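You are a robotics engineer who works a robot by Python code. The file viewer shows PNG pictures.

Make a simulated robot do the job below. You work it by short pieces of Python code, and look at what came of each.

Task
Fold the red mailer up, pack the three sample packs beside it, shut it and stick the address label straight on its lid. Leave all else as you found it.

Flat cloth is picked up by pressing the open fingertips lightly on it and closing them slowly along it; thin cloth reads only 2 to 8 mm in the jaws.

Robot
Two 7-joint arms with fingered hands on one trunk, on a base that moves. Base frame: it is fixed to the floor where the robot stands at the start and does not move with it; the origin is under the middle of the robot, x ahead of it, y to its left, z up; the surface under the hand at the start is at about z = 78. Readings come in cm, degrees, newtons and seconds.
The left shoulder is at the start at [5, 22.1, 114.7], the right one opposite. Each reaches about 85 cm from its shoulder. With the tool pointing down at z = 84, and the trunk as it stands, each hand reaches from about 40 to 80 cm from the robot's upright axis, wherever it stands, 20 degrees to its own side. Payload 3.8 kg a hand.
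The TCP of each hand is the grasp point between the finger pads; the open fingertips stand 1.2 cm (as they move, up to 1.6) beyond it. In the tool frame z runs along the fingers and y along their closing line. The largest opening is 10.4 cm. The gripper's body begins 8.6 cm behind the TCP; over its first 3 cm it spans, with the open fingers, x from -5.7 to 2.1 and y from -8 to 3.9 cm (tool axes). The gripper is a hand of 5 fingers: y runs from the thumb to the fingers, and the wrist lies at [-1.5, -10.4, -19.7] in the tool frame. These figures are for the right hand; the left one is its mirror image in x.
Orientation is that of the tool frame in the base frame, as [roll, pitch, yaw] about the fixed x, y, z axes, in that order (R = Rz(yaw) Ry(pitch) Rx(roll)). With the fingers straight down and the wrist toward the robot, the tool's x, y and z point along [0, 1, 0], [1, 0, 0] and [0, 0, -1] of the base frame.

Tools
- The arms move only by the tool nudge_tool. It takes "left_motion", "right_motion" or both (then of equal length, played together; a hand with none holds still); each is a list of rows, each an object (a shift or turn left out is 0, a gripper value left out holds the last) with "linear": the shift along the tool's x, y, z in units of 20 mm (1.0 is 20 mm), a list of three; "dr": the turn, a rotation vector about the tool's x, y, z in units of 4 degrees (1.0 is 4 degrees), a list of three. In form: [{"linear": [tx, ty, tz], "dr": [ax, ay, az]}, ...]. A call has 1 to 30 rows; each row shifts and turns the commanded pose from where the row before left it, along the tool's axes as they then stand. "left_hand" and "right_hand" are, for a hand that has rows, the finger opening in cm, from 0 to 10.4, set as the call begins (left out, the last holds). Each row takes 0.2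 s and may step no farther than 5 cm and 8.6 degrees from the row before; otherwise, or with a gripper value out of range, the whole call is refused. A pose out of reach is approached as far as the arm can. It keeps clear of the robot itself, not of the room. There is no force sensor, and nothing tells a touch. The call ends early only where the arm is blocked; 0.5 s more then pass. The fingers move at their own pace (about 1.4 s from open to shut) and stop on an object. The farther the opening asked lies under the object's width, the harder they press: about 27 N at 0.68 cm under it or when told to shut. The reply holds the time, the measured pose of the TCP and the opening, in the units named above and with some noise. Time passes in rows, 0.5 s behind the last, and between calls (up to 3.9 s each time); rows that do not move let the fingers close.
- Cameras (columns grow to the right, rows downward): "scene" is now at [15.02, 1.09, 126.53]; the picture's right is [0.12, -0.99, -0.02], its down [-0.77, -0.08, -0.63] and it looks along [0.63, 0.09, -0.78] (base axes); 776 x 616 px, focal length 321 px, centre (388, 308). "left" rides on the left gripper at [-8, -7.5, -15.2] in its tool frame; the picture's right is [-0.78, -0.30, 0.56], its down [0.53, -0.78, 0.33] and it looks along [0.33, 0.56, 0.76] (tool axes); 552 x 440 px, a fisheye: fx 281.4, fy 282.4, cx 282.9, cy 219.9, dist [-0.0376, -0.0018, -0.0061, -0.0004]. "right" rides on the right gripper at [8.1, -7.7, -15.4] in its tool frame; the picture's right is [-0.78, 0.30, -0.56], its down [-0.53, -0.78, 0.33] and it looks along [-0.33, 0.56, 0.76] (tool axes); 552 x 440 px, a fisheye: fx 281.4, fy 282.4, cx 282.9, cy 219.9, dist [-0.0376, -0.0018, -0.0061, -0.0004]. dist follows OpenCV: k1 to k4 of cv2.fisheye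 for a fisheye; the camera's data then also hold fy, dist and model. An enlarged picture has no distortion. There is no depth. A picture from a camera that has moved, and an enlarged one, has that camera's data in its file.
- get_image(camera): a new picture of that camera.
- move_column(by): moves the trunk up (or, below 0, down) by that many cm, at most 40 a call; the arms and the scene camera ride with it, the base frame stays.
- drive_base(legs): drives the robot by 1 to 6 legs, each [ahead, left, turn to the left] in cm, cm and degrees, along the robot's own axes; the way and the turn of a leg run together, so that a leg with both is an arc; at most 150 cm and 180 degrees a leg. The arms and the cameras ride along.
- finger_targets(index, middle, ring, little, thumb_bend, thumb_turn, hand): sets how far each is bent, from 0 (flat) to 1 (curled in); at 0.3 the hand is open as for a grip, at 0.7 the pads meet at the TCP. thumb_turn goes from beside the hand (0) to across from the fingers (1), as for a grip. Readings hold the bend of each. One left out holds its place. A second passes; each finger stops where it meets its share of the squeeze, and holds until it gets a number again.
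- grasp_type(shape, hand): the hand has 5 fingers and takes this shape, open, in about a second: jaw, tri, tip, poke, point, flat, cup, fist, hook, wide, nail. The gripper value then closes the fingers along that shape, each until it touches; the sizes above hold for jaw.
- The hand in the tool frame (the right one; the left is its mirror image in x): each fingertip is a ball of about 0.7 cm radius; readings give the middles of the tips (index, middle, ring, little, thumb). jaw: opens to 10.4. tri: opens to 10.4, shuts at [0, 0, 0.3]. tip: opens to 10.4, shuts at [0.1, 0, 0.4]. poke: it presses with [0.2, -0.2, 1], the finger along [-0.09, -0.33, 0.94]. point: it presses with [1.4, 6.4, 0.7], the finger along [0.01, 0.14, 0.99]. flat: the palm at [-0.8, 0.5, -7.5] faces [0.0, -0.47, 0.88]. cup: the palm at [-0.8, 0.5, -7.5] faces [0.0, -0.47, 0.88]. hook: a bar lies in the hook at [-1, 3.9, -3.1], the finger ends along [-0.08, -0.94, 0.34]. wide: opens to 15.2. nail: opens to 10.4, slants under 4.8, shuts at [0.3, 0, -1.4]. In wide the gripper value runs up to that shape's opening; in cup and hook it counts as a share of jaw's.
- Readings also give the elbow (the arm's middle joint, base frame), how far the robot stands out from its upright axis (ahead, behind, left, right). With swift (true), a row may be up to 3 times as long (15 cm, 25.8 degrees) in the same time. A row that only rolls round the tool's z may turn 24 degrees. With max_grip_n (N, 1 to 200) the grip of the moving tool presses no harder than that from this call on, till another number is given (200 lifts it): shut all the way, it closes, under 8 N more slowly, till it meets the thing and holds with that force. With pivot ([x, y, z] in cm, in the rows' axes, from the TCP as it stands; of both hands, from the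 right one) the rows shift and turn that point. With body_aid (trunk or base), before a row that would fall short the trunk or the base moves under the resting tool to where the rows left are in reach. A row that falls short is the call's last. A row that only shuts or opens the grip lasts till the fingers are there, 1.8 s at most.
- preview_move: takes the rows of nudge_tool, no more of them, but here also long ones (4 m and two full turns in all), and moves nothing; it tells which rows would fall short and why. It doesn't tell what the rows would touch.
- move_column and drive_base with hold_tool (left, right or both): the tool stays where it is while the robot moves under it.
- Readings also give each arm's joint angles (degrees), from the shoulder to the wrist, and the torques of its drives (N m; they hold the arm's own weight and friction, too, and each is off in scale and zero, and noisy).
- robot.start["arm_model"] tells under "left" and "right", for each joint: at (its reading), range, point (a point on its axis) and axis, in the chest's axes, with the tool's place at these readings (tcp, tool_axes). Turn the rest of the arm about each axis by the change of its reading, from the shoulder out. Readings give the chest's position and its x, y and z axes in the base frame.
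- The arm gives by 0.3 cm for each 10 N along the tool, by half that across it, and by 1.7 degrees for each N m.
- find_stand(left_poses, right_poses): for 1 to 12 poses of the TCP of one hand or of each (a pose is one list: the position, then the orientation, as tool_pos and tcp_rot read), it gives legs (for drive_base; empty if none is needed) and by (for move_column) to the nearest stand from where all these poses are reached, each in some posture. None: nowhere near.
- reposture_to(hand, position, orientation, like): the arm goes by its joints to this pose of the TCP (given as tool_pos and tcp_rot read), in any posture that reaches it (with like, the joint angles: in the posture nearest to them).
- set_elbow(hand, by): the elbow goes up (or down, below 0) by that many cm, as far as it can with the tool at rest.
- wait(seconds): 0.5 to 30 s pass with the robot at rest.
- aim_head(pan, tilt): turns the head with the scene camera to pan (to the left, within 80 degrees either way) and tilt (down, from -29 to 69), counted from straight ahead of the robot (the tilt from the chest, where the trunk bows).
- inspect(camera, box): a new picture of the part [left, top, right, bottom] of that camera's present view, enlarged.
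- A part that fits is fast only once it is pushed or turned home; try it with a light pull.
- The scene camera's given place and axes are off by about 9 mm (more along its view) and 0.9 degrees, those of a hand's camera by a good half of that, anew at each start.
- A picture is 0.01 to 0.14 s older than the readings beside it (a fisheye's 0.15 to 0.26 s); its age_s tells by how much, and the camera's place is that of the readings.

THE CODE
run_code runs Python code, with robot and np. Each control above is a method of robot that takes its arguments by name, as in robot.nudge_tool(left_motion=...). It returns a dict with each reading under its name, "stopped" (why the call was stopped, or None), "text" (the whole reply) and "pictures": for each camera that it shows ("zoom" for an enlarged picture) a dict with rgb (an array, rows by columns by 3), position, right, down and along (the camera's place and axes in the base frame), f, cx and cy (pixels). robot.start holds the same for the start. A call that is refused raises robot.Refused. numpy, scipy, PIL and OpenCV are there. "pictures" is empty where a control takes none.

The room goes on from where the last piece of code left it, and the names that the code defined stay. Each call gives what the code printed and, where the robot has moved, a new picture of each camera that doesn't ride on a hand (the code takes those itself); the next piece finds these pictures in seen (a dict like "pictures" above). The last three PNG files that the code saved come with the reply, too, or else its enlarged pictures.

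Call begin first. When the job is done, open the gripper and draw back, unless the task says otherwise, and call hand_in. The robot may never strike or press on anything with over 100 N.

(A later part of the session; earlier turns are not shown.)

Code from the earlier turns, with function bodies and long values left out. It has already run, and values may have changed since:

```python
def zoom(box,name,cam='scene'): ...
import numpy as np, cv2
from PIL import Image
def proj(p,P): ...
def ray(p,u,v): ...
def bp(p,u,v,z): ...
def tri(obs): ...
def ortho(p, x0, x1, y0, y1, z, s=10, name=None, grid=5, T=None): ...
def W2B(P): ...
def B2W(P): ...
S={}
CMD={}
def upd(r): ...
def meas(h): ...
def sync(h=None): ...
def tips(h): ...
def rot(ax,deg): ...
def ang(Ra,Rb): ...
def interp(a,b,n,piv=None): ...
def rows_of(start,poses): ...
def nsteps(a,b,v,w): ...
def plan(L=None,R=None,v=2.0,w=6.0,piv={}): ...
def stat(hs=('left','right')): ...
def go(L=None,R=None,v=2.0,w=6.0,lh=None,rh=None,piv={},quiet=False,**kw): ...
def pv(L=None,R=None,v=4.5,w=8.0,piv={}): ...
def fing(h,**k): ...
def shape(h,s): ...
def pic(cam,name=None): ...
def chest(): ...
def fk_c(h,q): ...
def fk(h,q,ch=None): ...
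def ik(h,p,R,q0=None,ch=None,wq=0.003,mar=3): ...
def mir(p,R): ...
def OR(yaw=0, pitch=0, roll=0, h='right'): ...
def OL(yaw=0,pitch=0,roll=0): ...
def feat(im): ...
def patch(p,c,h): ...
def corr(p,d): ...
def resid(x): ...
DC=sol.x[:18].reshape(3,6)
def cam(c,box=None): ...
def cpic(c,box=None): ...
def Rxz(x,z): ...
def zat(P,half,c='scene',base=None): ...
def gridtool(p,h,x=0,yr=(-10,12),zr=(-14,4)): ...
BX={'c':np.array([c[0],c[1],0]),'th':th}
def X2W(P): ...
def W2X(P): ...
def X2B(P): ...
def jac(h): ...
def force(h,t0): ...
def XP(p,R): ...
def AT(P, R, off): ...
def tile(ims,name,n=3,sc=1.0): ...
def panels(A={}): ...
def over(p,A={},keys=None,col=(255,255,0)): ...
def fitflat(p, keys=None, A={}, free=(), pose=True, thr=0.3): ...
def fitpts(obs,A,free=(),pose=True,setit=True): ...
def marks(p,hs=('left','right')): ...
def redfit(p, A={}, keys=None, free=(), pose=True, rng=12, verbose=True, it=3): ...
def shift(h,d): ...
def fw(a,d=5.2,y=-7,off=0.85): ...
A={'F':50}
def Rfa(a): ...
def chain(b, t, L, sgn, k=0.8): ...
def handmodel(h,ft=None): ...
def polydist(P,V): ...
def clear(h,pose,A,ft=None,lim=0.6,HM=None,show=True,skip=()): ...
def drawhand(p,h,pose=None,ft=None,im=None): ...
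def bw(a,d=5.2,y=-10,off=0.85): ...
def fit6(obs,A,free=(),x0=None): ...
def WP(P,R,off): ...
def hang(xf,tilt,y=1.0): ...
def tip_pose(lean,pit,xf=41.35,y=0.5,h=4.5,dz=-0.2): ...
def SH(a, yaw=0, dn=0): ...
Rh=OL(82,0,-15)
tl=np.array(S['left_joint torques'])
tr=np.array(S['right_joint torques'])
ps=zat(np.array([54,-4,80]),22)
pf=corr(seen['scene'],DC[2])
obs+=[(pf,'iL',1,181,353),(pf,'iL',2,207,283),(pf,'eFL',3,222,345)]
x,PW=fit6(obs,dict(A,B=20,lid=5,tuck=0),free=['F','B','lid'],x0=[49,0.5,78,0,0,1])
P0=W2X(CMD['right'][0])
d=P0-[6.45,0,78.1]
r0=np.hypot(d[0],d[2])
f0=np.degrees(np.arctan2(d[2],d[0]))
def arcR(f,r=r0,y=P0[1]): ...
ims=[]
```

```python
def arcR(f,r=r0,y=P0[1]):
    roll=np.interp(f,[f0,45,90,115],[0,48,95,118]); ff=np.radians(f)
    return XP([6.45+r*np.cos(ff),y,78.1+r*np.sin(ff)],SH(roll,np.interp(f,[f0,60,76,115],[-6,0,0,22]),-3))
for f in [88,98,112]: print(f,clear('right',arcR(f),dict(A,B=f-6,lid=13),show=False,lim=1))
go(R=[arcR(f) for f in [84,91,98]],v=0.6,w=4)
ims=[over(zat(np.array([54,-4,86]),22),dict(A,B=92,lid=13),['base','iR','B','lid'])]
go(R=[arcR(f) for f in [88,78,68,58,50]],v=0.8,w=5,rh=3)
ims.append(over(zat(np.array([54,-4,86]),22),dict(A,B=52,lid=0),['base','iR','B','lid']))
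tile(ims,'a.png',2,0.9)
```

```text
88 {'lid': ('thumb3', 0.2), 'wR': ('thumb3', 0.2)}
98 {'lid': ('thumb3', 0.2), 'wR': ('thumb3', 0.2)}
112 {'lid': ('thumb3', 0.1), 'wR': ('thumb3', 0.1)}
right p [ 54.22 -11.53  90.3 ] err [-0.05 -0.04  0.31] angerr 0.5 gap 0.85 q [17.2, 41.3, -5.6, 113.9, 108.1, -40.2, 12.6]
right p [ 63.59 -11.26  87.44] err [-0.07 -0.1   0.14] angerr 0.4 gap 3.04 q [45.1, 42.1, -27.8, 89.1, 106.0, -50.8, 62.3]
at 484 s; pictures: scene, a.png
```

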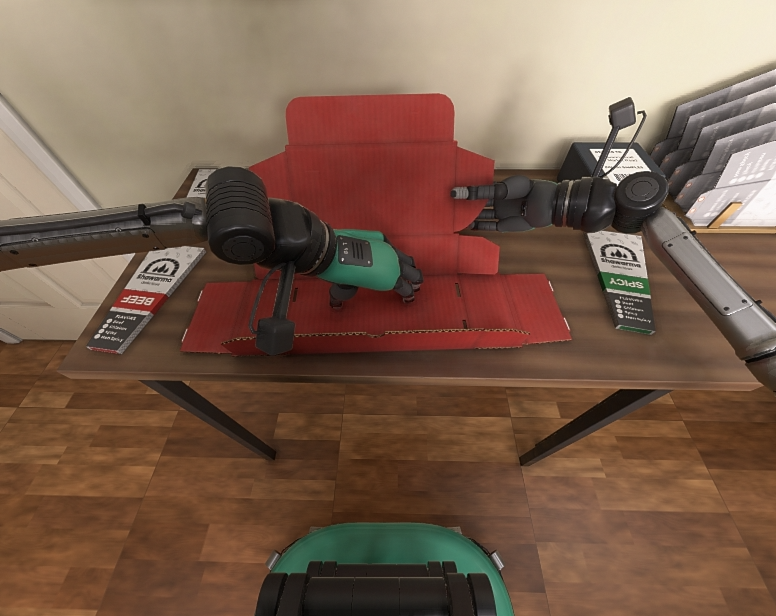

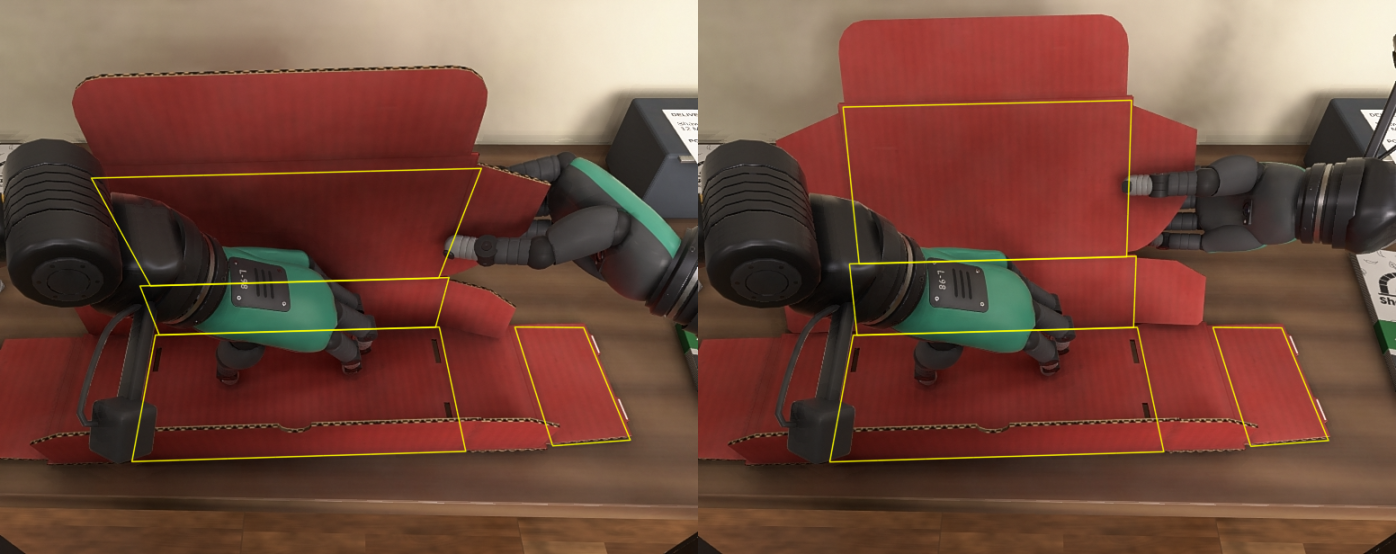

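```python
def arc2(f,r=13,y=-11.3,ny=32,lag=0):
    ff=np.radians(f); return XP([6.45+r*np.cos(ff),y,78.1+r*np.sin(ff)],SH(f+4-lag,ny,-3))
FTs=np.array([[0.62,0.76,0.41],[-1.17,0.73,0.38],[-2.88,0.83,0.02],[-4.39,1.0,-1.23],[0.09,-0.73,0.16]])
for f in [58,90,120,132,142]:
    ps_=arc2(f,ny=np.interp(f,[58,142],[32,32])); q,e,pts=ik('right',*ps_)
    print(f,'e %.1f'%e,q.round(),pts[5].round(),clear('right',ps_,dict(A,B=f-8,lid=15),FTs,show=False,lim=1.5))
FTsl=FTs*[-1,1,1]; PMl=(FTsl[0]+FTsl[1])/2
for yaw,pit in [(25,50),(35,45),(15,55)]:
    ps_=AT([-7.6,-7,79.6],OL(yaw,pit),PMl); q,e,pts=ik('left',*ps_,q0=[30,40,-40,130,20,-40,40]); print(yaw,pit,'e %.1f'%e,q.round(),pts[5].round(),clear('left',ps_,dict(A,B=134,lid=15),FTsl,show=False,lim=1.5))
```

```text
58 e 0.0 [ 66.  41. -39.  85.  93. -72.  55.] [ 60. -29. 102.] {'lid': ('middle3', -0.3), 'wR': ('middle3', -0.2)}
90 e 0.0 [ 39.  58. -24. 117.  86. -42.  46.] [ 47. -29. 100.] {'lid': ('middle3', -0.2), 'wR': ('middle3', -0.2)}
120 e 0.0 [ -1.  40.   3. 132.  89. -31.   1.] [ 37. -30.  92.] {'lid': ('middle3', -0.2), 'wR': ('middle3', -0.2)}
132 e 0.0 [ -7.  20.   9. 131.  99. -41. -30.] [ 35. -30.  88.] {'lid': ('thumb3', -0.2), 'wR': ('middle3', -0.1)}
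142 e 0.0 [-10.   7.  12. 128. 106. -51. -52.] [ 33. -30.  84.] {'F': ('thumb2', 0.3), 'eFR': ('thumb2', 0.2), 'lid': ('thumb3', -0.2), 'wR': ('middle3', -0.1)}
25 50 e 0.0 [ 11.  27. -65. 132. -64. -50.  67.] [21.  3. 84.] {'base': ('middle3', 0.9), 'F': ('ring2', -0.9), 'table': ('thumb3', -0.1)}
35 45 e 0.0 [  0.  25. -50. 136. -37. -34.  40.] [24.  6. 86.] {'base': ('middle3', 0.9), 'F': ('middle1', -0.9), 'lid': ('ring1', 1.0), 'tuck': ('ring1', 1.0), 'table': ('thumb3', 0.0)}
15 55 e 0.0 [ 19.  24. -77. 125. -76. -67.  77.] [20. -1. 82.] {'base': ('middle3', 1.0), 'F': ('middle2', -0.5), 'table': ('thumb3', -0.4)}
at 484 s; pictures: none, as the robot has not moved
```

```python
go(R=[arcR(55),arc2(55)],v=0.6,w=5,rh=2.5,quiet=True)
go(R=CMD['right'],rh=0,max_grip_n=12,quiet=True); upd(robot.wait(seconds=0.7)); print(W2X(tips('right')).round(1).tolist())
go(L=[shift('left',[0,0,9]),([46,14,96],OL(60,10))],v=2,quiet=True)
r=upd(robot.drive_base(legs=[[-6,0,0]],hold_tool='right')); print(r['stopped'],B2W([*S['robot x, y, heading'][:2],0])); upd(robot.wait(seconds=0.5)); stat(); sync()
shape('left','flat'); upd(robot.wait(seconds=2)); FL=np.array(S['left_fingertips']); MID=FL[1]; print(FL)
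p=zat(np.array([52,0,82]),26); A.update(B=55,lid=0); redfit(p,A,keys=['iL','iR','sL','sR'],rng=10); Image.fromarray(over(p,A)).save('b.png')
for yaw,pit in [(20,12),(35,12),(45,10)]:
    ps_=AT([-7.55,-7.5,79.3],OL(yaw,pit),MID); q,e,pts=ik('left',*ps_); print(yaw,pit,'e %.1f'%e,q.round(),pts[5].round(),clear('left',ps_,dict(A,B=134,lid=15),show=False,lim=1.5))
```

```text
[[14.6, -10.5, 88.9], [13.8, -11.5, 87.7], [13.1, -12.6, 86.7], [12.6, -14.5, 86.2], [13.2, -10.9, 89.3]]
None [-4.01 -0.06  0.  ]
left p [39.93 13.94 96.07] err [-6.07 -0.06  0.07] angerr 0.3 gap 9.15 q [103.2, 79.5, -72.8, 131.0, 106.7, -55.4, -8.8]
right p [ 63.56 -10.54  88.75] err [0.19 0.06 0.  ] angerr 0.2 gap 0.0 q [77.4, 28.8, -41.1, 58.8, 91.2, -76.9, 46.0]
[[-1.21  9.59 -2.51]
 [ 1.08 10.62 -1.94]
 [ 3.18  9.67 -2.42]
 [ 5.47  7.71 -3.78]
 [-4.01  5.68 -4.68]]
n 84 med 1.26 c [49.16  0.64  0.  ] th 2.3 {}
20 12 e 0.0 [ 67.  27. -94. 136.   3. -95.  82.] [19.  1. 92.] {'base': ('middle3', 0.9), 'F': ('middle3', 0.1), 'table': ('middle3', 0.7)}
35 12 e 0.0 [ 62.  42. -85. 140.   7. -75.  65.] [22.  6. 92.] {'base': ('middle3', 0.9), 'F': ('ring3', -0.3), 'table': ('middle3', 0.7)}
45 10 e 0.0 [ 63.  49. -81. 140.  20. -63.  52.] [25.  9. 93.] {'base': ('ring3', 0.8), 'F': ('ring3', -0.7), 'table': ('middle3', 0.7)}
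at 497 s; pictures: scene, b.png
```

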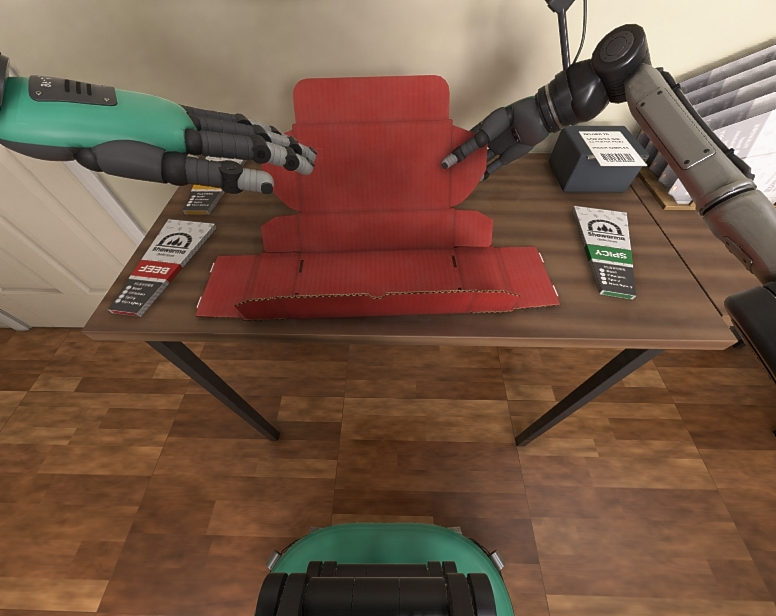

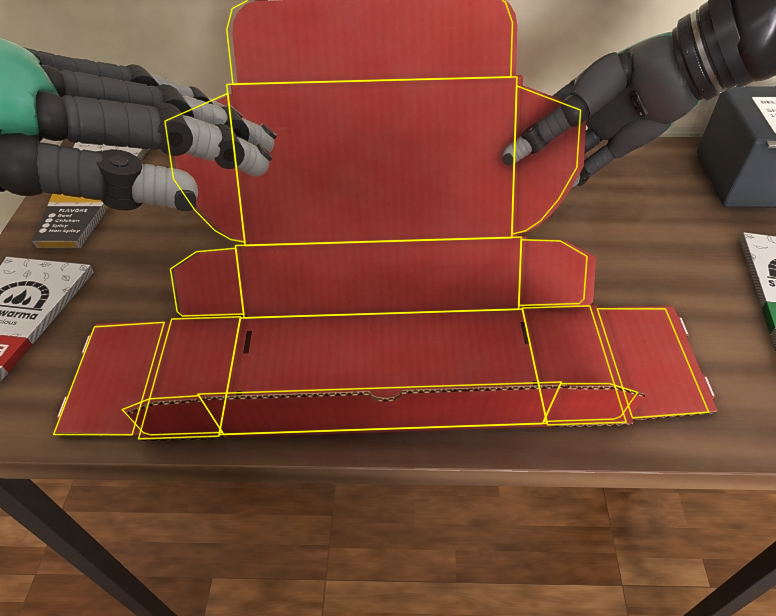

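```python
BX['c']=np.array([49.1,0.35,0]); BX['th']=2.2
Rst=OL(24,12)
path=[AT([-9,-2,92],Rst,MID),AT([-10,-7.5,84],Rst,MID),AT([-9.5,-7.5,79.4],Rst,MID),AT([-7.65,-7.5,79.4],Rst,MID)]
pv(L=path)
go(L=path[:3],v=2,w=7,quiet=True); go(L=path[3],v=0.5)
p=zat(X2W([-6,-6,80]),8); Image.fromarray(p['rgb']).save('a.png')
pv(R=[arc2(f) for f in range(60,143,10)])
```

```text
left hand would fall short: row 2, 3, 4, 5, 6, 7, 8 (row 2: joint 4 at its end (1 is at the shoulder); short by 1.7 cm and 4.0 degrees; another posture of the arm reaches the last pose; with body_aid the robot looks for a place from which the rows are in reach)
left fingertips at the last pose, as now bent (base frame): [[39.6, 19.5, 79.7], [41.9, 20.6, 79.3], [42.5, 22.9, 79.6], [42.2, 26.1, 80.5], [34.5, 20.1, 81.0]]
STOP: None ['left hand out of reach, approached as far as the arm can: row 4 (row 4: joint 4 at its end (1 is at the shoulder); short by 1.6 cm and 4.0 degrees)']
left p [37.03  9.82 93.33] err [ 6.8  14.63 18.04] angerr 26.7 gap 9.61 q [102.3, 77.3, -75.0, 143.6, 83.0, -53.3, 23.0]
Traceback (most recent call last):
  File "code84", line 5, in <module>
    go(L=path[:3],v=2,w=7,quiet=True); go(L=path[3],v=0.5)
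    ~~^^^^^^^^^^^^^^^^^^^^^^^^^^^^^^^
RuntimeError: stopped
at 498 s; pictures: scene
```

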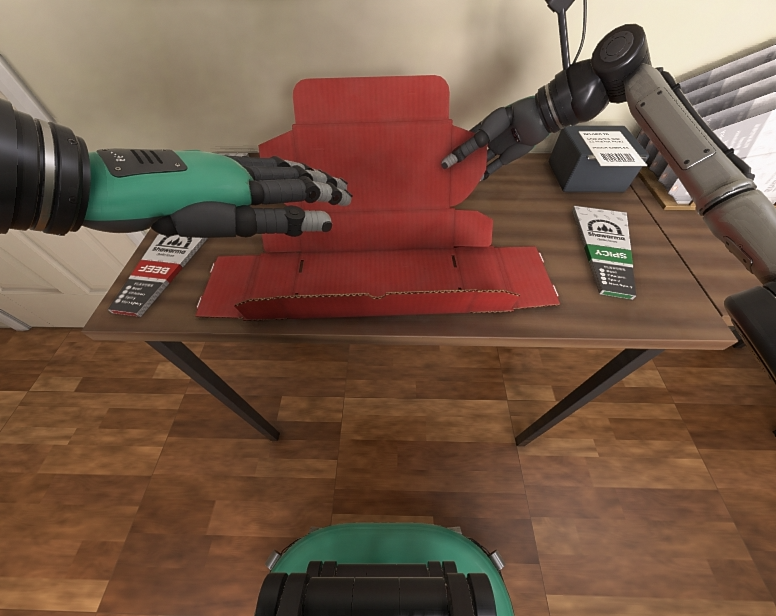

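```python
src=open('lib2.py').read().replace("quiet=False,**kw):\n    P=plan(L,R,v,w,piv);","quiet=False,chk=True,**kw):\n    if chk:\n        t_=pv(L,R,piv=piv,show=False)['text']\n        if 'fall short' in t_: raise RuntimeError('preview: '+t_[:600])\n    P=plan(L,R,v,w,piv);").replace("def pv(L=None,R=None,v=4.5,w=8.0,piv={}):","def pv(L=None,R=None,v=4.5,w=8.0,piv={},show=True):").replace("; print(r['text']); return r","\n    if show: print(r['text'].split(chr(10))[0])\n    return r")
open('lib2.py','w').write(src); exec(src)
path=[AT([-7,-7,91],OL(58,5),MID),AT([-10,-8.5,83],OL(45,8),MID),AT([-9.5,-8,79.4],Rst,MID),AT([-7.65,-7.5,79.4],Rst,MID)]
for s_ in path: clear('left',s_,A)
go(L=path[:3],v=2,w=7,quiet=True); go(L=path[3],v=0.5)
p=zat(X2W([-6,-6,80]),8); Image.fromarray(p['rgb']).save('a.png')
pv(R=[arc2(f) for f in range(60,143,10)])
```

```text
{}
{}
{}
{'F': ('middle3', 0.2)}
Traceback (most recent call last):
  File "code85", line 5, in <module>
    go(L=path[:3],v=2,w=7,quiet=True); go(L=path[3],v=0.5)
    ~~^^^^^^^^^^^^^^^^^^^^^^^^^^^^^^^
RuntimeError: preview: left hand would fall short: row 6 (row 6: joint 4 at its end (1 is at the shoulder); short by 3.4 cm and 5.0 degrees; another posture of the arm reaches the last pose; with body_aid the robot looks for a place from which the rows are in reach)
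left fingertips at the last pose, as now bent (base frame): [[37.8, 19.5, 79.9], [40.1, 20.6, 79.5], [40.7, 22.8, 79.8], [40.4, 26.0, 80.8], [32.7, 20.0, 81.2]]
at 498 s; pictures: scene
```

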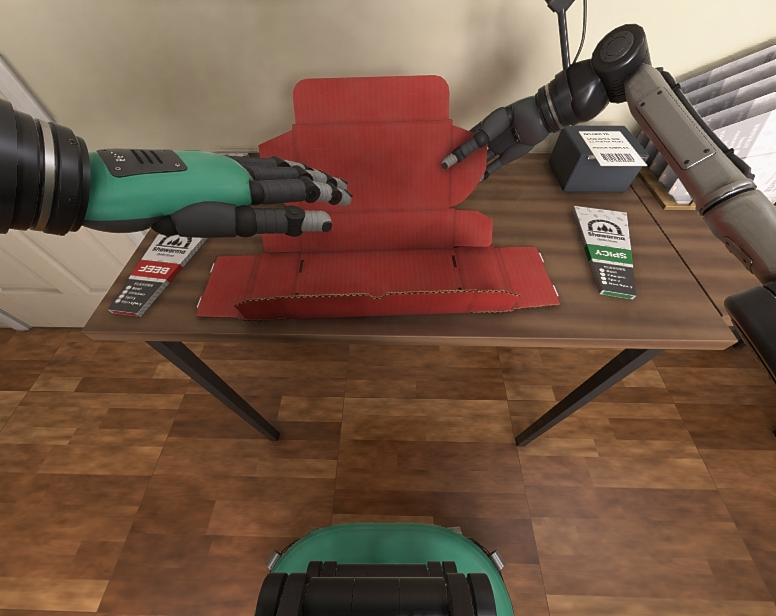

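```python
r=upd(robot.move_column(by=7,hold_tool='right')); print(r['stopped']); upd(robot.wait(seconds=0.5)); stat(); sync(); print(chest()[0])
go(L=path[:3],v=2,w=7,quiet=True); go(L=path[3],v=0.5)
p=zat(X2W([-6,-6,80]),8); Image.fromarray(p['rgb']).save('a.png')
pv(R=[arc2(f) for f in range(60,143,10)])
```

```text
None
left p [ 37.1    9.95 100.32] err [0.08 0.13 6.99] angerr 0.4 gap 9.61 q [60.2, 67.2, -40.5, 138.9, 76.1, -63.5, 17.8]
right p [ 63.49 -10.48  88.67] err [-0.07  0.06 -0.08] angerr 0.3 gap 0.0 q [73.3, 19.8, -43.1, 36.6, 92.0, -72.5, 30.3]
[ -2.21  -0.08 114.1 ]
left p [31.82 -4.82 75.31] err [-0.26 -0.08  0.02] angerr 0.5 gap 9.61 q [29.1, 29.2, -73.1, 125.4, -12.9, -74.4, 59.2]
every row is in reach
at 505 s; pictures: scene, a.png
```

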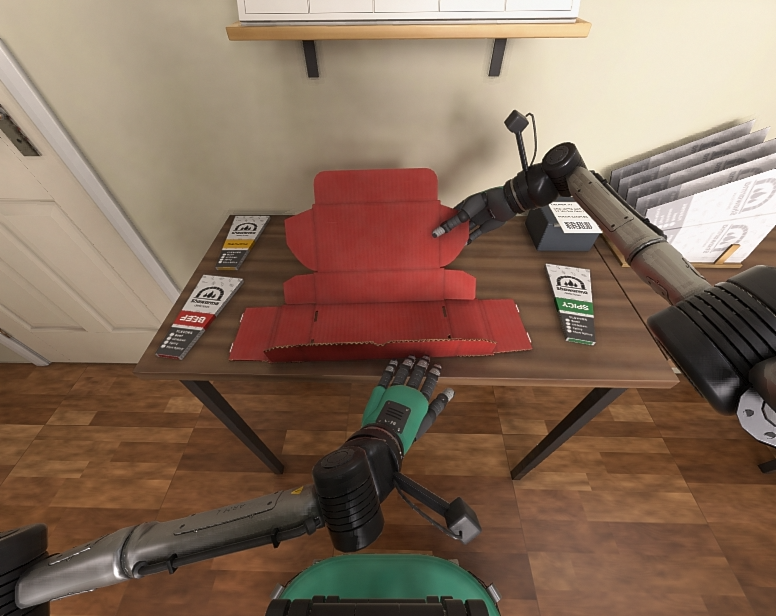

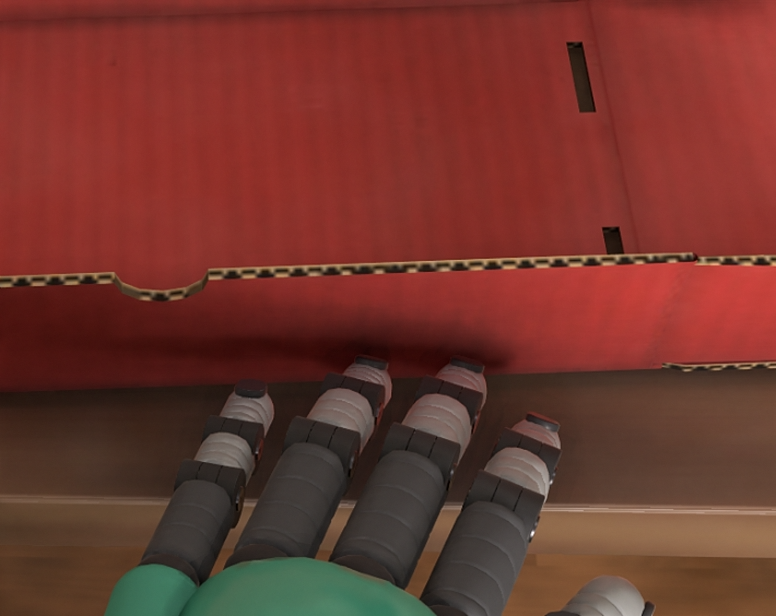

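```python
ims=[]; tl=np.array(S['left_joint torques'])
for fs in [[62,70,78,85],[92,100,108],[116,124]]:
    go(R=[arc2(f,r=12.85) for f in fs],v=0.7,w=4,quiet=True); print(fs[-1],W2X(meas('right')[0]),W2X(CMD['right'][0]),force('left',tl))
    ims.append(over(zat(np.array([50,-4,86]),22),dict(A,B=fs[-1]-7,lid=14),['base','iR','iL','B','lid']))
ims.append(zat(X2W([0,-14,81]),12,'left'))
tile(ims,'a.png',2,0.9)
```

```text
85 [  7.59 -11.39  91.13] [  7.57 -11.3   90.9 ] [-0.46  0.17 -0.95]
108 [  2.31 -11.36  90.77] [  2.48 -11.3   90.32] [-0.44 -0.33 -0.54]
124 [ -1.08 -11.29  89.38] [ -0.74 -11.3   88.75] [ 0.22  0.61 -0.33]
at 512 s; pictures: scene, a.png
```

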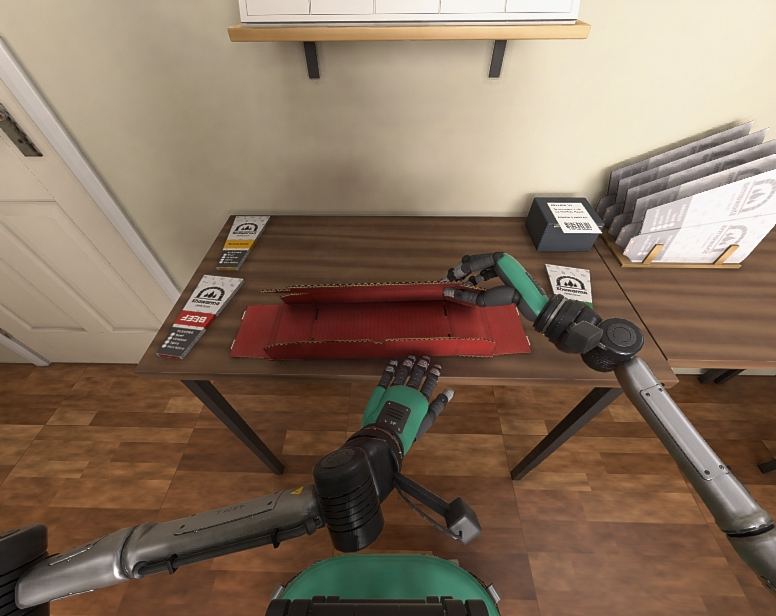

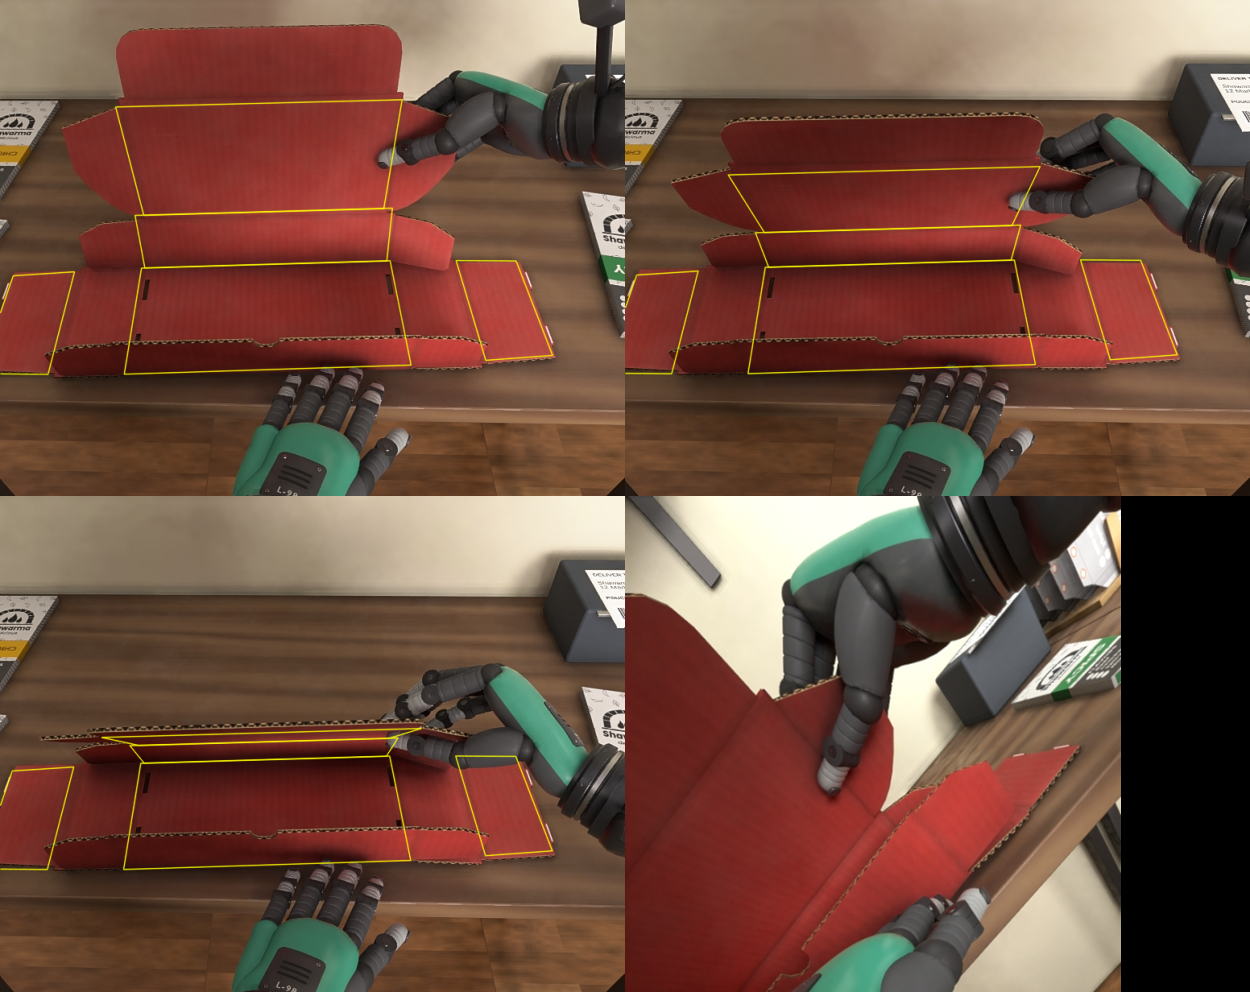

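```python
go(R=[arc2(f,r=13.25) for f in [130,135,139]],v=0.6,w=4); 
ims=[over(zat(np.array([50,-4,86]),22),dict(A,B=133,lid=12),['base','iR','iL','B','lid'])]
go(R=[arc2(f,r=13.3,lag=4) for f in [130,120,110,100,92]],v=0.9,w=5,quiet=True)
go(R=CMD['right'],rh=5,max_grip_n=200,quiet=True); upd(robot.wait(seconds=1))
ims.append(over(zat(np.array([50,-4,86]),22),dict(A,B=90,lid=0),['base','iR','iL','B','lid']))
tile(ims,'a.png',2,0.9)
```

```text
right p [ 45.85 -11.18  87.07] err [-0.14 -0.1   0.28] angerr 0.6 gap 0.0 q [0.1, 17.8, -0.1, 103.3, 119.4, -43.5, -64.6]
at 521 s; pictures: scene, a.png
```

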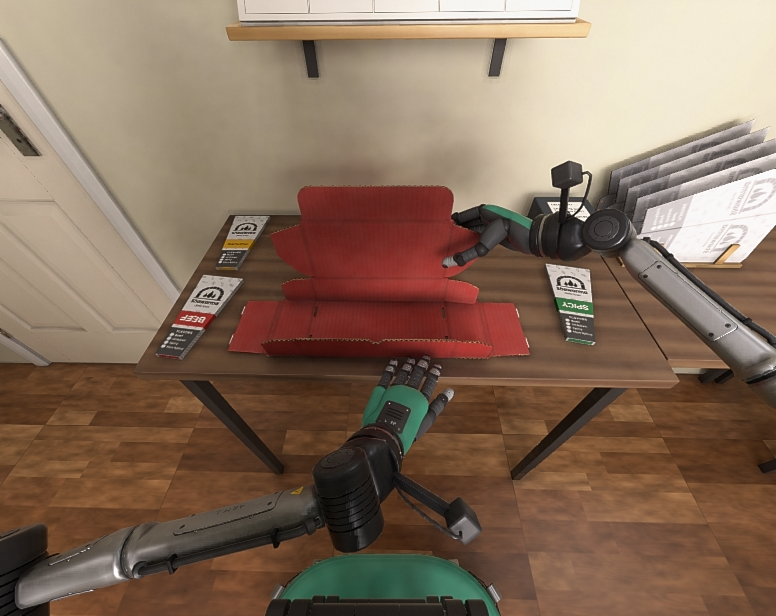

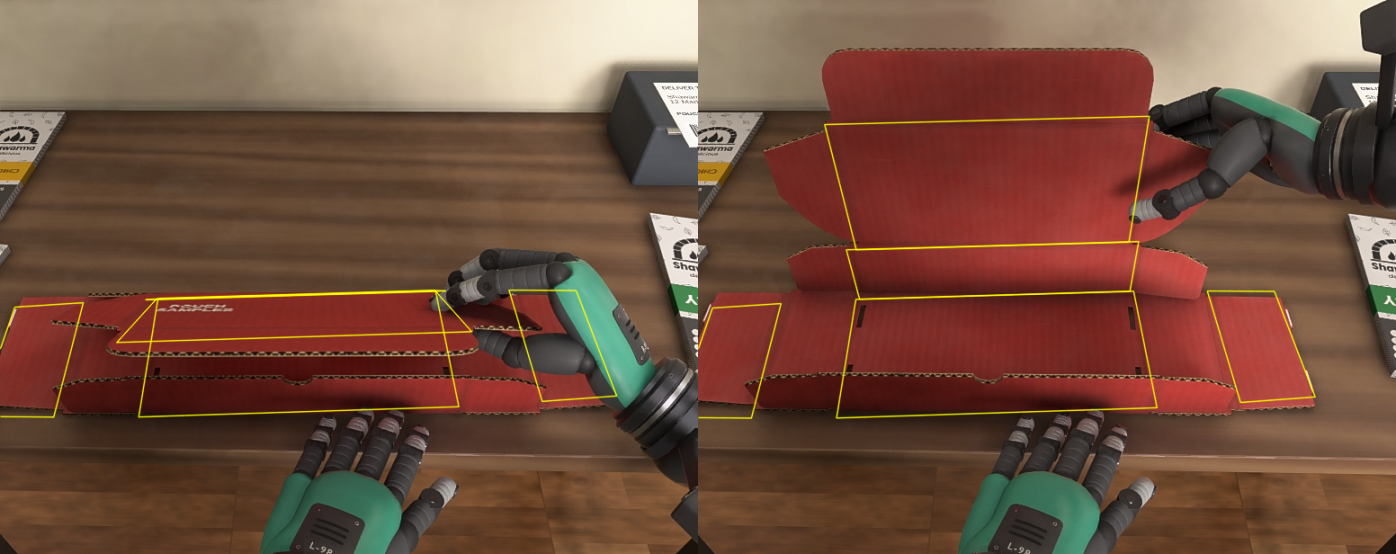

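```python
p_,R_=CMD['right']
go(R=[(p_-R_[:,2]*9,R_)],L=[shift('left',[-1.5,0,0.5]),AT([-10,-5,88],OL(45,8),MID)],v=1.5,quiet=True)
go(R=([46,-27,92],OR(70,25)),L=([44,25,92],OL(70,25)),v=2.5,w=8)
shape('left','jaw'); go(L=CMD['left'],lh=3,rh=3,R=CMD['right'],quiet=True); upd(robot.wait(seconds=1))
BX['th']=0.3; BX['c']=np.array([49.1,0.5,0])
A.update(B=90,lid=0,F=83,eBR=12)
ps=zat(np.array([51,0,86]),24); a=zat(X2W([0,-5,84]),19,'right'); b=zat(X2W([0,5,84]),19,'left')
Image.fromarray(ps['rgb']).save('a.png'); Image.fromarray(a['rgb']).save('b.png'); Image.fromarray(b['rgb']).save('c.png')
```

```text
left p [43.87 25.18 92.13] err [-0.13  0.18  0.13] angerr 0.4 gap 9.61 q [42.4, 79.7, -41.2, 102.6, 139.0, -53.4, -74.2]
right p [ 45.72 -26.92  92.02] err [-0.28  0.08  0.02] angerr 0.4 gap 4.99 q [24.7, 59.3, -7.5, 96.4, 115.4, -70.8, -64.0]
at 531 s; pictures: scene, a.png, b.png, c.png
```

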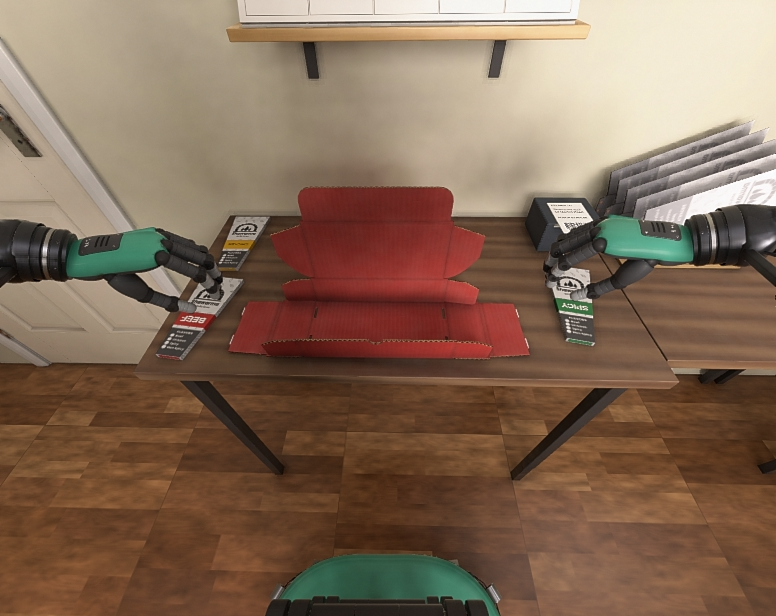

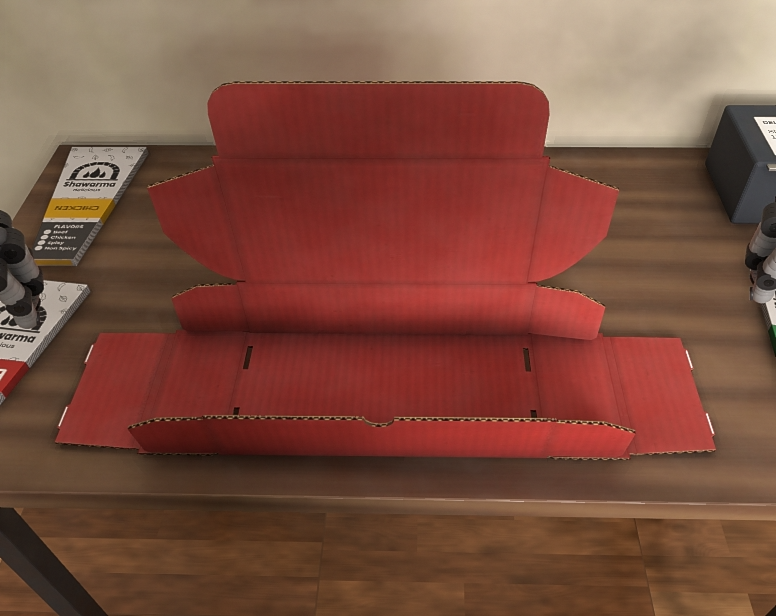

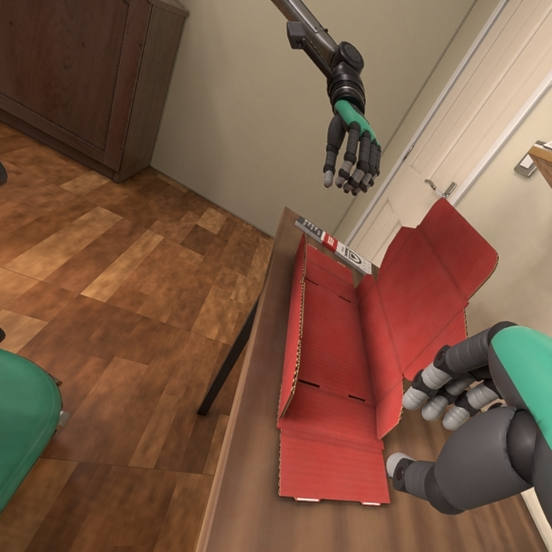

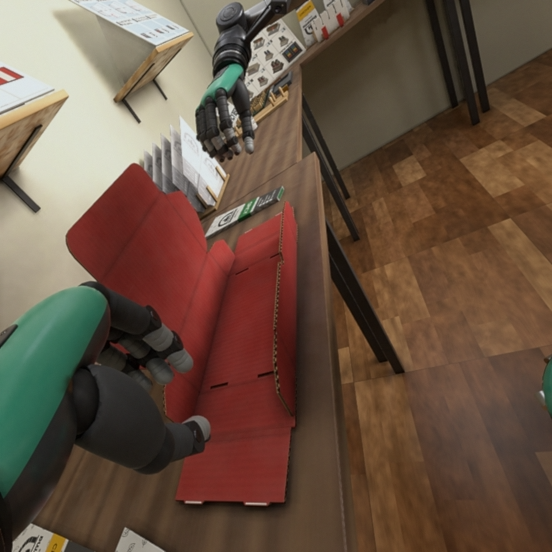

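```python
obs=[(ps,None,[3.45,-12.3,78],527,359),(ps,None,[3.45,12.3,78],247,357),(ps,'iR',1,716,451),(ps,'iR',2,680,338),(ps,'iL',1,55,443),(ps,'iL',2,99,333),(ps,'tuck',0,545,157),(ps,'tuck',7,218,156),(ps,'wR',5,619,189),(ps,'wL',5,148,186),
(ps,'B',1,536,284),(ps,'B',2,236,282),(ps,'eFR',3,635,431),(ps,'eFL',3,129,427),(ps,'F',1,550,420),(ps,'F',2,204,417),(ps,'eBR',3,605,307),(ps,'eBL',3,173,297),
(a,'iR',1,279,495),(a,'iR',2,390,502),(a,None,[-3.45,-12.3,78],309,383),(a,None,[3.45,-12.3,78],357,398),(b,'iL',1,286,502),(b,'iL',2,177,500),(b,None,[-3.45,12.3,78],266,374),(b,None,[3.45,12.3,78],220,385)]
x,PW=fit6(obs,A,free=['F','B','lid','eBR','eBL','eFR','eFL','iL','iR'],x0=[49,0.5,78,0,0,0])
```

```text
[49.37  0.49 78.12 -0.18 -0.11 -0.77 80.27 92.    0.04  8.79 -0.41  0.23 -0.15  1.73  2.86] res [-0.02 -0.05  0.06 -0.06  0.01 -0.23  0.03 -0.17  0.01 -0.04  0.11  0.02 -0.26  0.05  0.07  0.08 -0.04 -0.13 -0.12  0.02  0.08 -0.03 -0.06  0.01  0.03 -0.01
 -0.16 -0.04  0.5  -0.03 -0.2  -0.06  0.05  0.   -0.22 -0.07 -0.1   0.11 -0.09  0.18 -0.28  0.14 -0.19  0.16 -0.06  0.18 -0.2   0.09  0.32 -0.08 -0.21  0.05
 -0.03  0.02  0.   -0.03 -0.    0.   -0.    0.02  0.03]
at 531 s; pictures: none, as the robot has not moved
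```

```python
BX['c']=np.array([49.37,0.49,0]); BX['th']=-0.77; A.update(F=80,B=92,lid=0,eBR=9)
Rh=OL(88,0,-16)
go(L=XP([0,4,92],Rh),R=XP([-4,-14,92],OR(25,55)),lh=9,rh=0.6,v=2.5,w=8,quiet=True); upd(robot.wait(seconds=1))
clear('left',XP([0,4,79.4],Rh),A)
go(L=XP([0,4,80.5],Rh),v=1.5,quiet=True); tl=np.array(S['left_joint torques'])
go(L=XP([0,4,78.3],Rh),v=0.6); print(force('left',tl))
RT=np.array(S['right_fingertips']); PM=(RT[0]+RT[1])/2
def lidin(f,r=12,y=-7.5):
    ff=np.radians(f); return AT([6.45+r*np.cos(ff)-0.85*np.sin(ff),y,78+r*np.sin(ff)+0.85*np.cos(ff)],OR(20,np.interp(f,[45,95],[35,65])),PM)
for f in [100,70,48]: clear('right',lidin(f),dict(A,B=min(f+5,92),lid=-10))
go(R=[lidin(f) for f in [102,92,80,70,60,50]],v=1,w=5,quiet=True)
ims=[over(zat(np.array([52,0,86]),22),dict(A,B=57,lid=-14),['base','B','lid'])]
go(R=[lidin(f) for f in [65,80,95,108]],v=1.5,w=6,quiet=True)
ps=zat(np.array([52,0,86]),22); ims.append(over(ps,dict(A,B=88,lid=0),['base','B','lid','tuck'])); tile(ims,'a.png',2,0.9)
```

```text
{'base': ('index3', 0.0), 'table': ('index3', 0.2)}
left p [49.13  4.41 79.38] err [-0.3  -0.08  1.08] angerr 1.1 gap 9.13 q [63.1, 39.5, -68.5, 94.7, 79.0, -51.2, -49.7]
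[-0.97  1.61 13.43]
{}
{'lid': ('ring3', -0.6), 'wR': ('little3', 0.1)}
{'lid': ('ring3', -0.4), 'wR': ('little3', 0.6)}
at 546 s; pictures: scene, a.png
```

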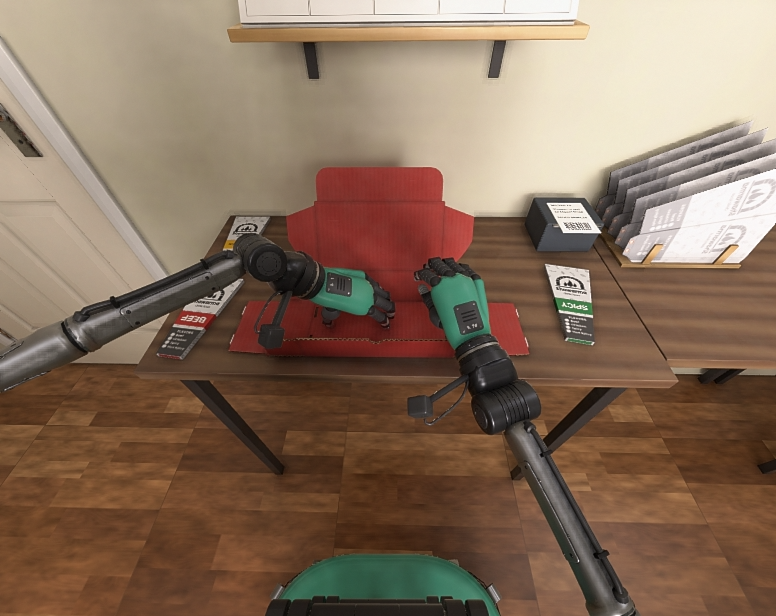

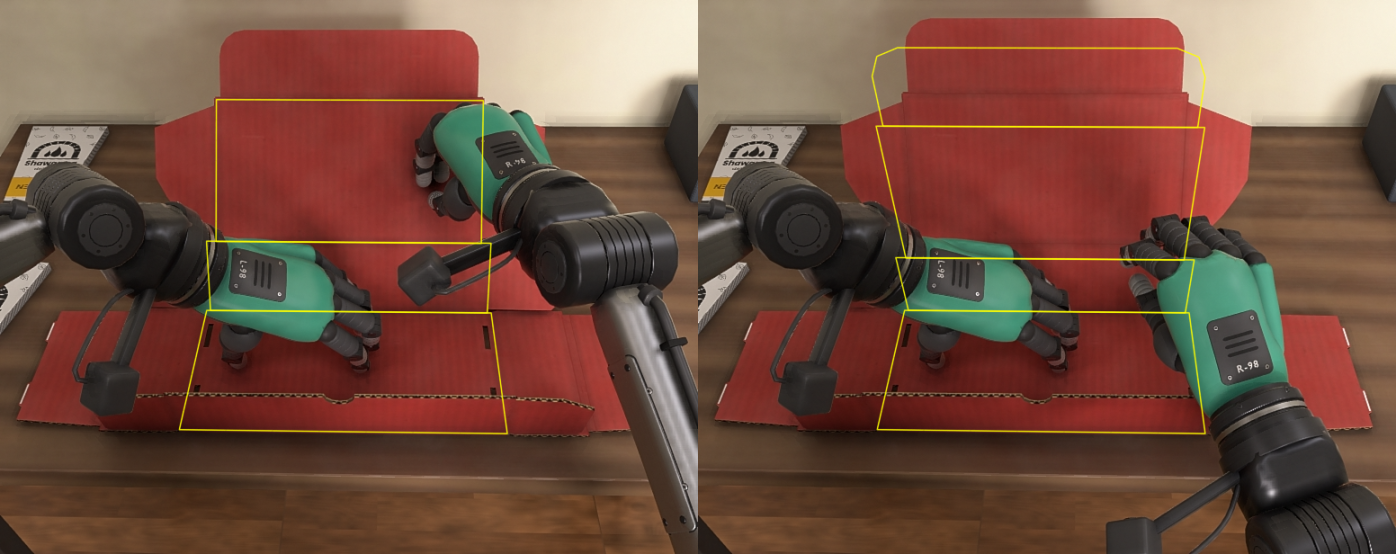

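```python
go(L=shift('left',[0,0,2]),quiet=True); go(L=XP([2.3,3,80.3],Rh),quiet=True); go(L=XP([2.3,3,78.2],Rh),v=0.6,quiet=True)
print(clear('left',meas('left'),dict(A,B=66,F=136),show=False))
go(R=[AT([-4,-10,93],Rfa(90),PM),AT([-11,-6,90],Rfa(90),PM),AT(fw(66,5.2,-6,0.8),Rfa(75),PM)],v=2,w=7,quiet=True)
go(R=[AT(fw(a,5.2,-6,0.8),Rfa(a),PM) for a in [80,90,100,110,120,128,134]],v=1,quiet=True,piv={'right':PM})
print(W2X(tips('right')[:2].mean(0)),fw(134,5.2,-6,.8))
p=zat(X2W([-2,0,80]),16); ims=[over(p,{'F':132},['F','eFL','eFR','base'])]
go(R=[AT(fw(a,5.2,-6,0.8),Rfa(a),PM) for a in [120,105,90,75]]+[AT([-13,-12,87],Rfa(95),PM)],v=1.5,quiet=True)
ps=zat(np.array([52,0,86]),22); ims.append(over(ps,dict(A,B=66,F=88,lid=0),['base','F','B','lid','tuck'])); tile(ims,'a.png',2,1)
```

```text
{'base': ('index3', 0.1), 'table': ('index3', 0.3)}
[-3.86 -5.99 82.52] [-3.41 -6.   82.3 ]
at 558 s; pictures: scene, a.png
```

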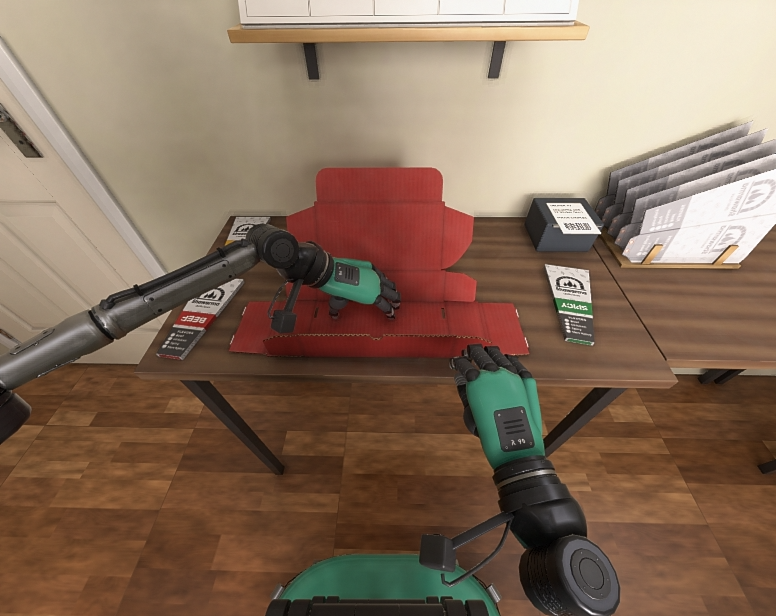

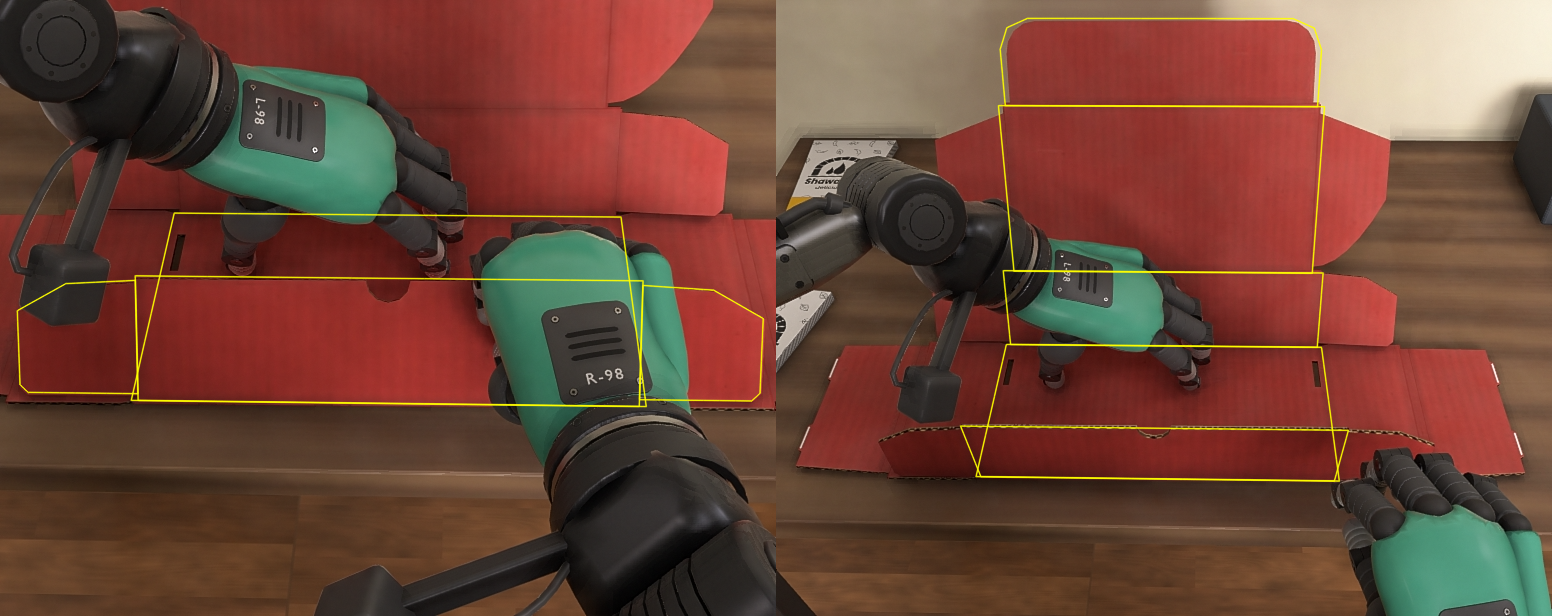

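```python
A.update(F=88,B=64,lid=-3)
g=arc2(62.5,r=13); pre=(g[0]-g[1][:,2]*8,g[1])
path=[([42,-22,94],OR(50,50)),([52,-22,97],SH(100,40)),pre]
for s_ in path: clear('right',(np.array(s_[0],float),s_[1]),A,lim=2)
go(R=path,rh=4,v=2.5,w=8,quiet=True); clear('right',g,A)
go(R=g,v=1)
ims=[zat(X2W([12,-11,89]),9)]
go(R=CMD['right'],rh=0,max_grip_n=12,quiet=True); upd(robot.wait(seconds=1)); print(W2X(tips('right')).round(1).tolist())
go(L=[shift('left',[0,0,9]),([42,12,96],OL(60,10))],v=2,quiet=True)
shape('left','flat'); upd(robot.wait(seconds=2)); FL=np.array(S['left_fingertips']); MID=FL[1]
path=[AT([-7,-7,91],OL(58,5),MID),AT([-10,-8.5,83],OL(45,8),MID),AT([-9.5,-8,79.4],Rst,MID),AT([-7.5,-7.5,79.4],Rst,MID)]
go(L=path[:3],v=2,w=7,quiet=True); go(L=path[3],v=0.5)
ims.append(over(zat(np.array([52,0,86]),22),A)); tile(ims,'a.png')
```

```text
{}
{}
{'wR': ('index3', 0.7), 'shelf': ('camera', 2.4)}
Traceback (most recent call last):
  File "code93", line 5, in <module>
    go(R=path,rh=4,v=2.5,w=8,quiet=True); clear('right',g,A)
    ~~^^^^^^^^^^^^^^^^^^^^^^^^^^^^^^^^^^
RuntimeError: preview: right hand would fall short: row 19 (row 19: joint 2, 7 at its end (1 is at the shoulder); short by 1.8 cm and 5.0 degrees; another posture of the arm reaches the last pose; with body_aid the robot looks for a place from which the rows are in reach)
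right fingertips at the last pose, as now bent (base frame): [[60.7, 4.5, 93.3], [60.0, 3.8, 92.0], [59.1, 2.7, 90.9], [58.6, 1.1, 90.2], [58.6, 4.6, 93.8]]
at 558 s; pictures: scene
```

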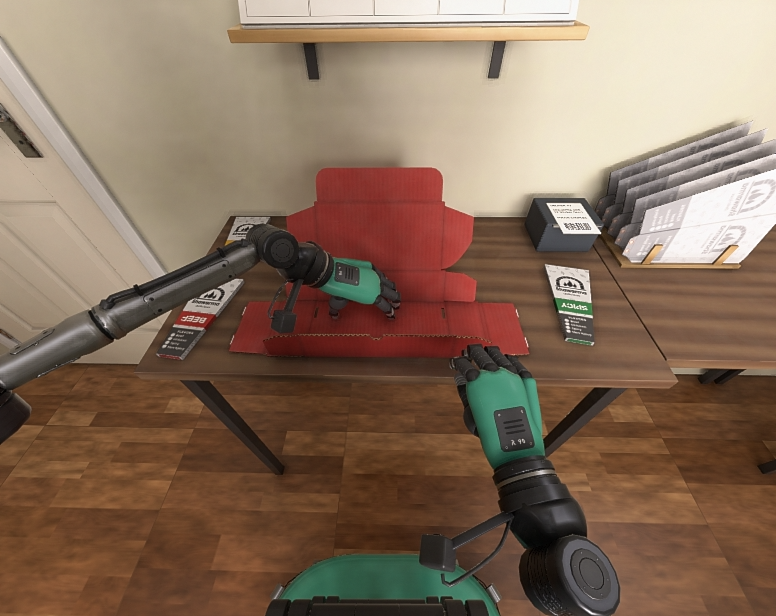

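```python
print(S['right_joint angles'])
pre=(g[0]+[0.5,-8.5,1.5],g[1])
path=[([42,-18,95],OR(25,15)),([46,-24,96],OR(75,10)),([54,-23,94],SH(105,45)),pre]
for s_ in path: clear('right',(np.array(s_[0],float),s_[1]),A,lim=2)
go(R=path,rh=4,v=2.5,w=8); clear('right',g,A)
go(R=g,v=1)
ims=[zat(X2W([12,-11,89]),9)]
go(R=CMD['right'],rh=0,max_grip_n=12,quiet=True); upd(robot.wait(seconds=1)); print(W2X(tips('right')).round(1).tolist())
go(L=[shift('left',[0,0,9]),([42,12,96],OL(60,10))],v=2,quiet=True)
shape('left','flat'); upd(robot.wait(seconds=2)); FL=np.array(S['left_fingertips']); MID=FL[1]
path=[AT([-7,-7,91],OL(58,5),MID),AT([-10,-8.5,83],OL(45,8),MID),AT([-9.5,-8,79.4],Rst,MID),AT([-7.5,-7.5,79.4],Rst,MID)]
go(L=path[:3],v=2,w=7,quiet=True); go(L=path[3],v=0.5)
ims.append(over(zat(np.array([52,0,86]),22),A)); tile(ims,'a.png')
```

```text
[-35.9, 17.4, -18.0, 139.8, -80.9, -15.9, 79.6]
{}
{}
{}
{'wR': ('index3', 1.1)}
Traceback (most recent call last):
  File "code94", line 5, in <module>
    go(R=path,rh=4,v=2.5,w=8); clear('right',g,A)
    ~~^^^^^^^^^^^^^^^^^^^^^^^
RuntimeError: preview: right hand would fall short: row 1, 2, 3, 4, 5, 6, 8 (row 1: joint 4 at its end (1 is at the shoulder); short by 0.6 cm and 2.0 degrees; another posture of the arm reaches the last pose; with body_aid the robot looks for a place from which the rows are in reach)
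right fingertips at the last pose, as now bent (base frame): [[58.8, 3.4, 91.1], [58.0, 2.6, 89.8], [57.2, 1.6, 88.6], [56.7, -0.1, 88.0], [56.6, 3.5, 91.6]]
at 558 s; pictures: scene
```

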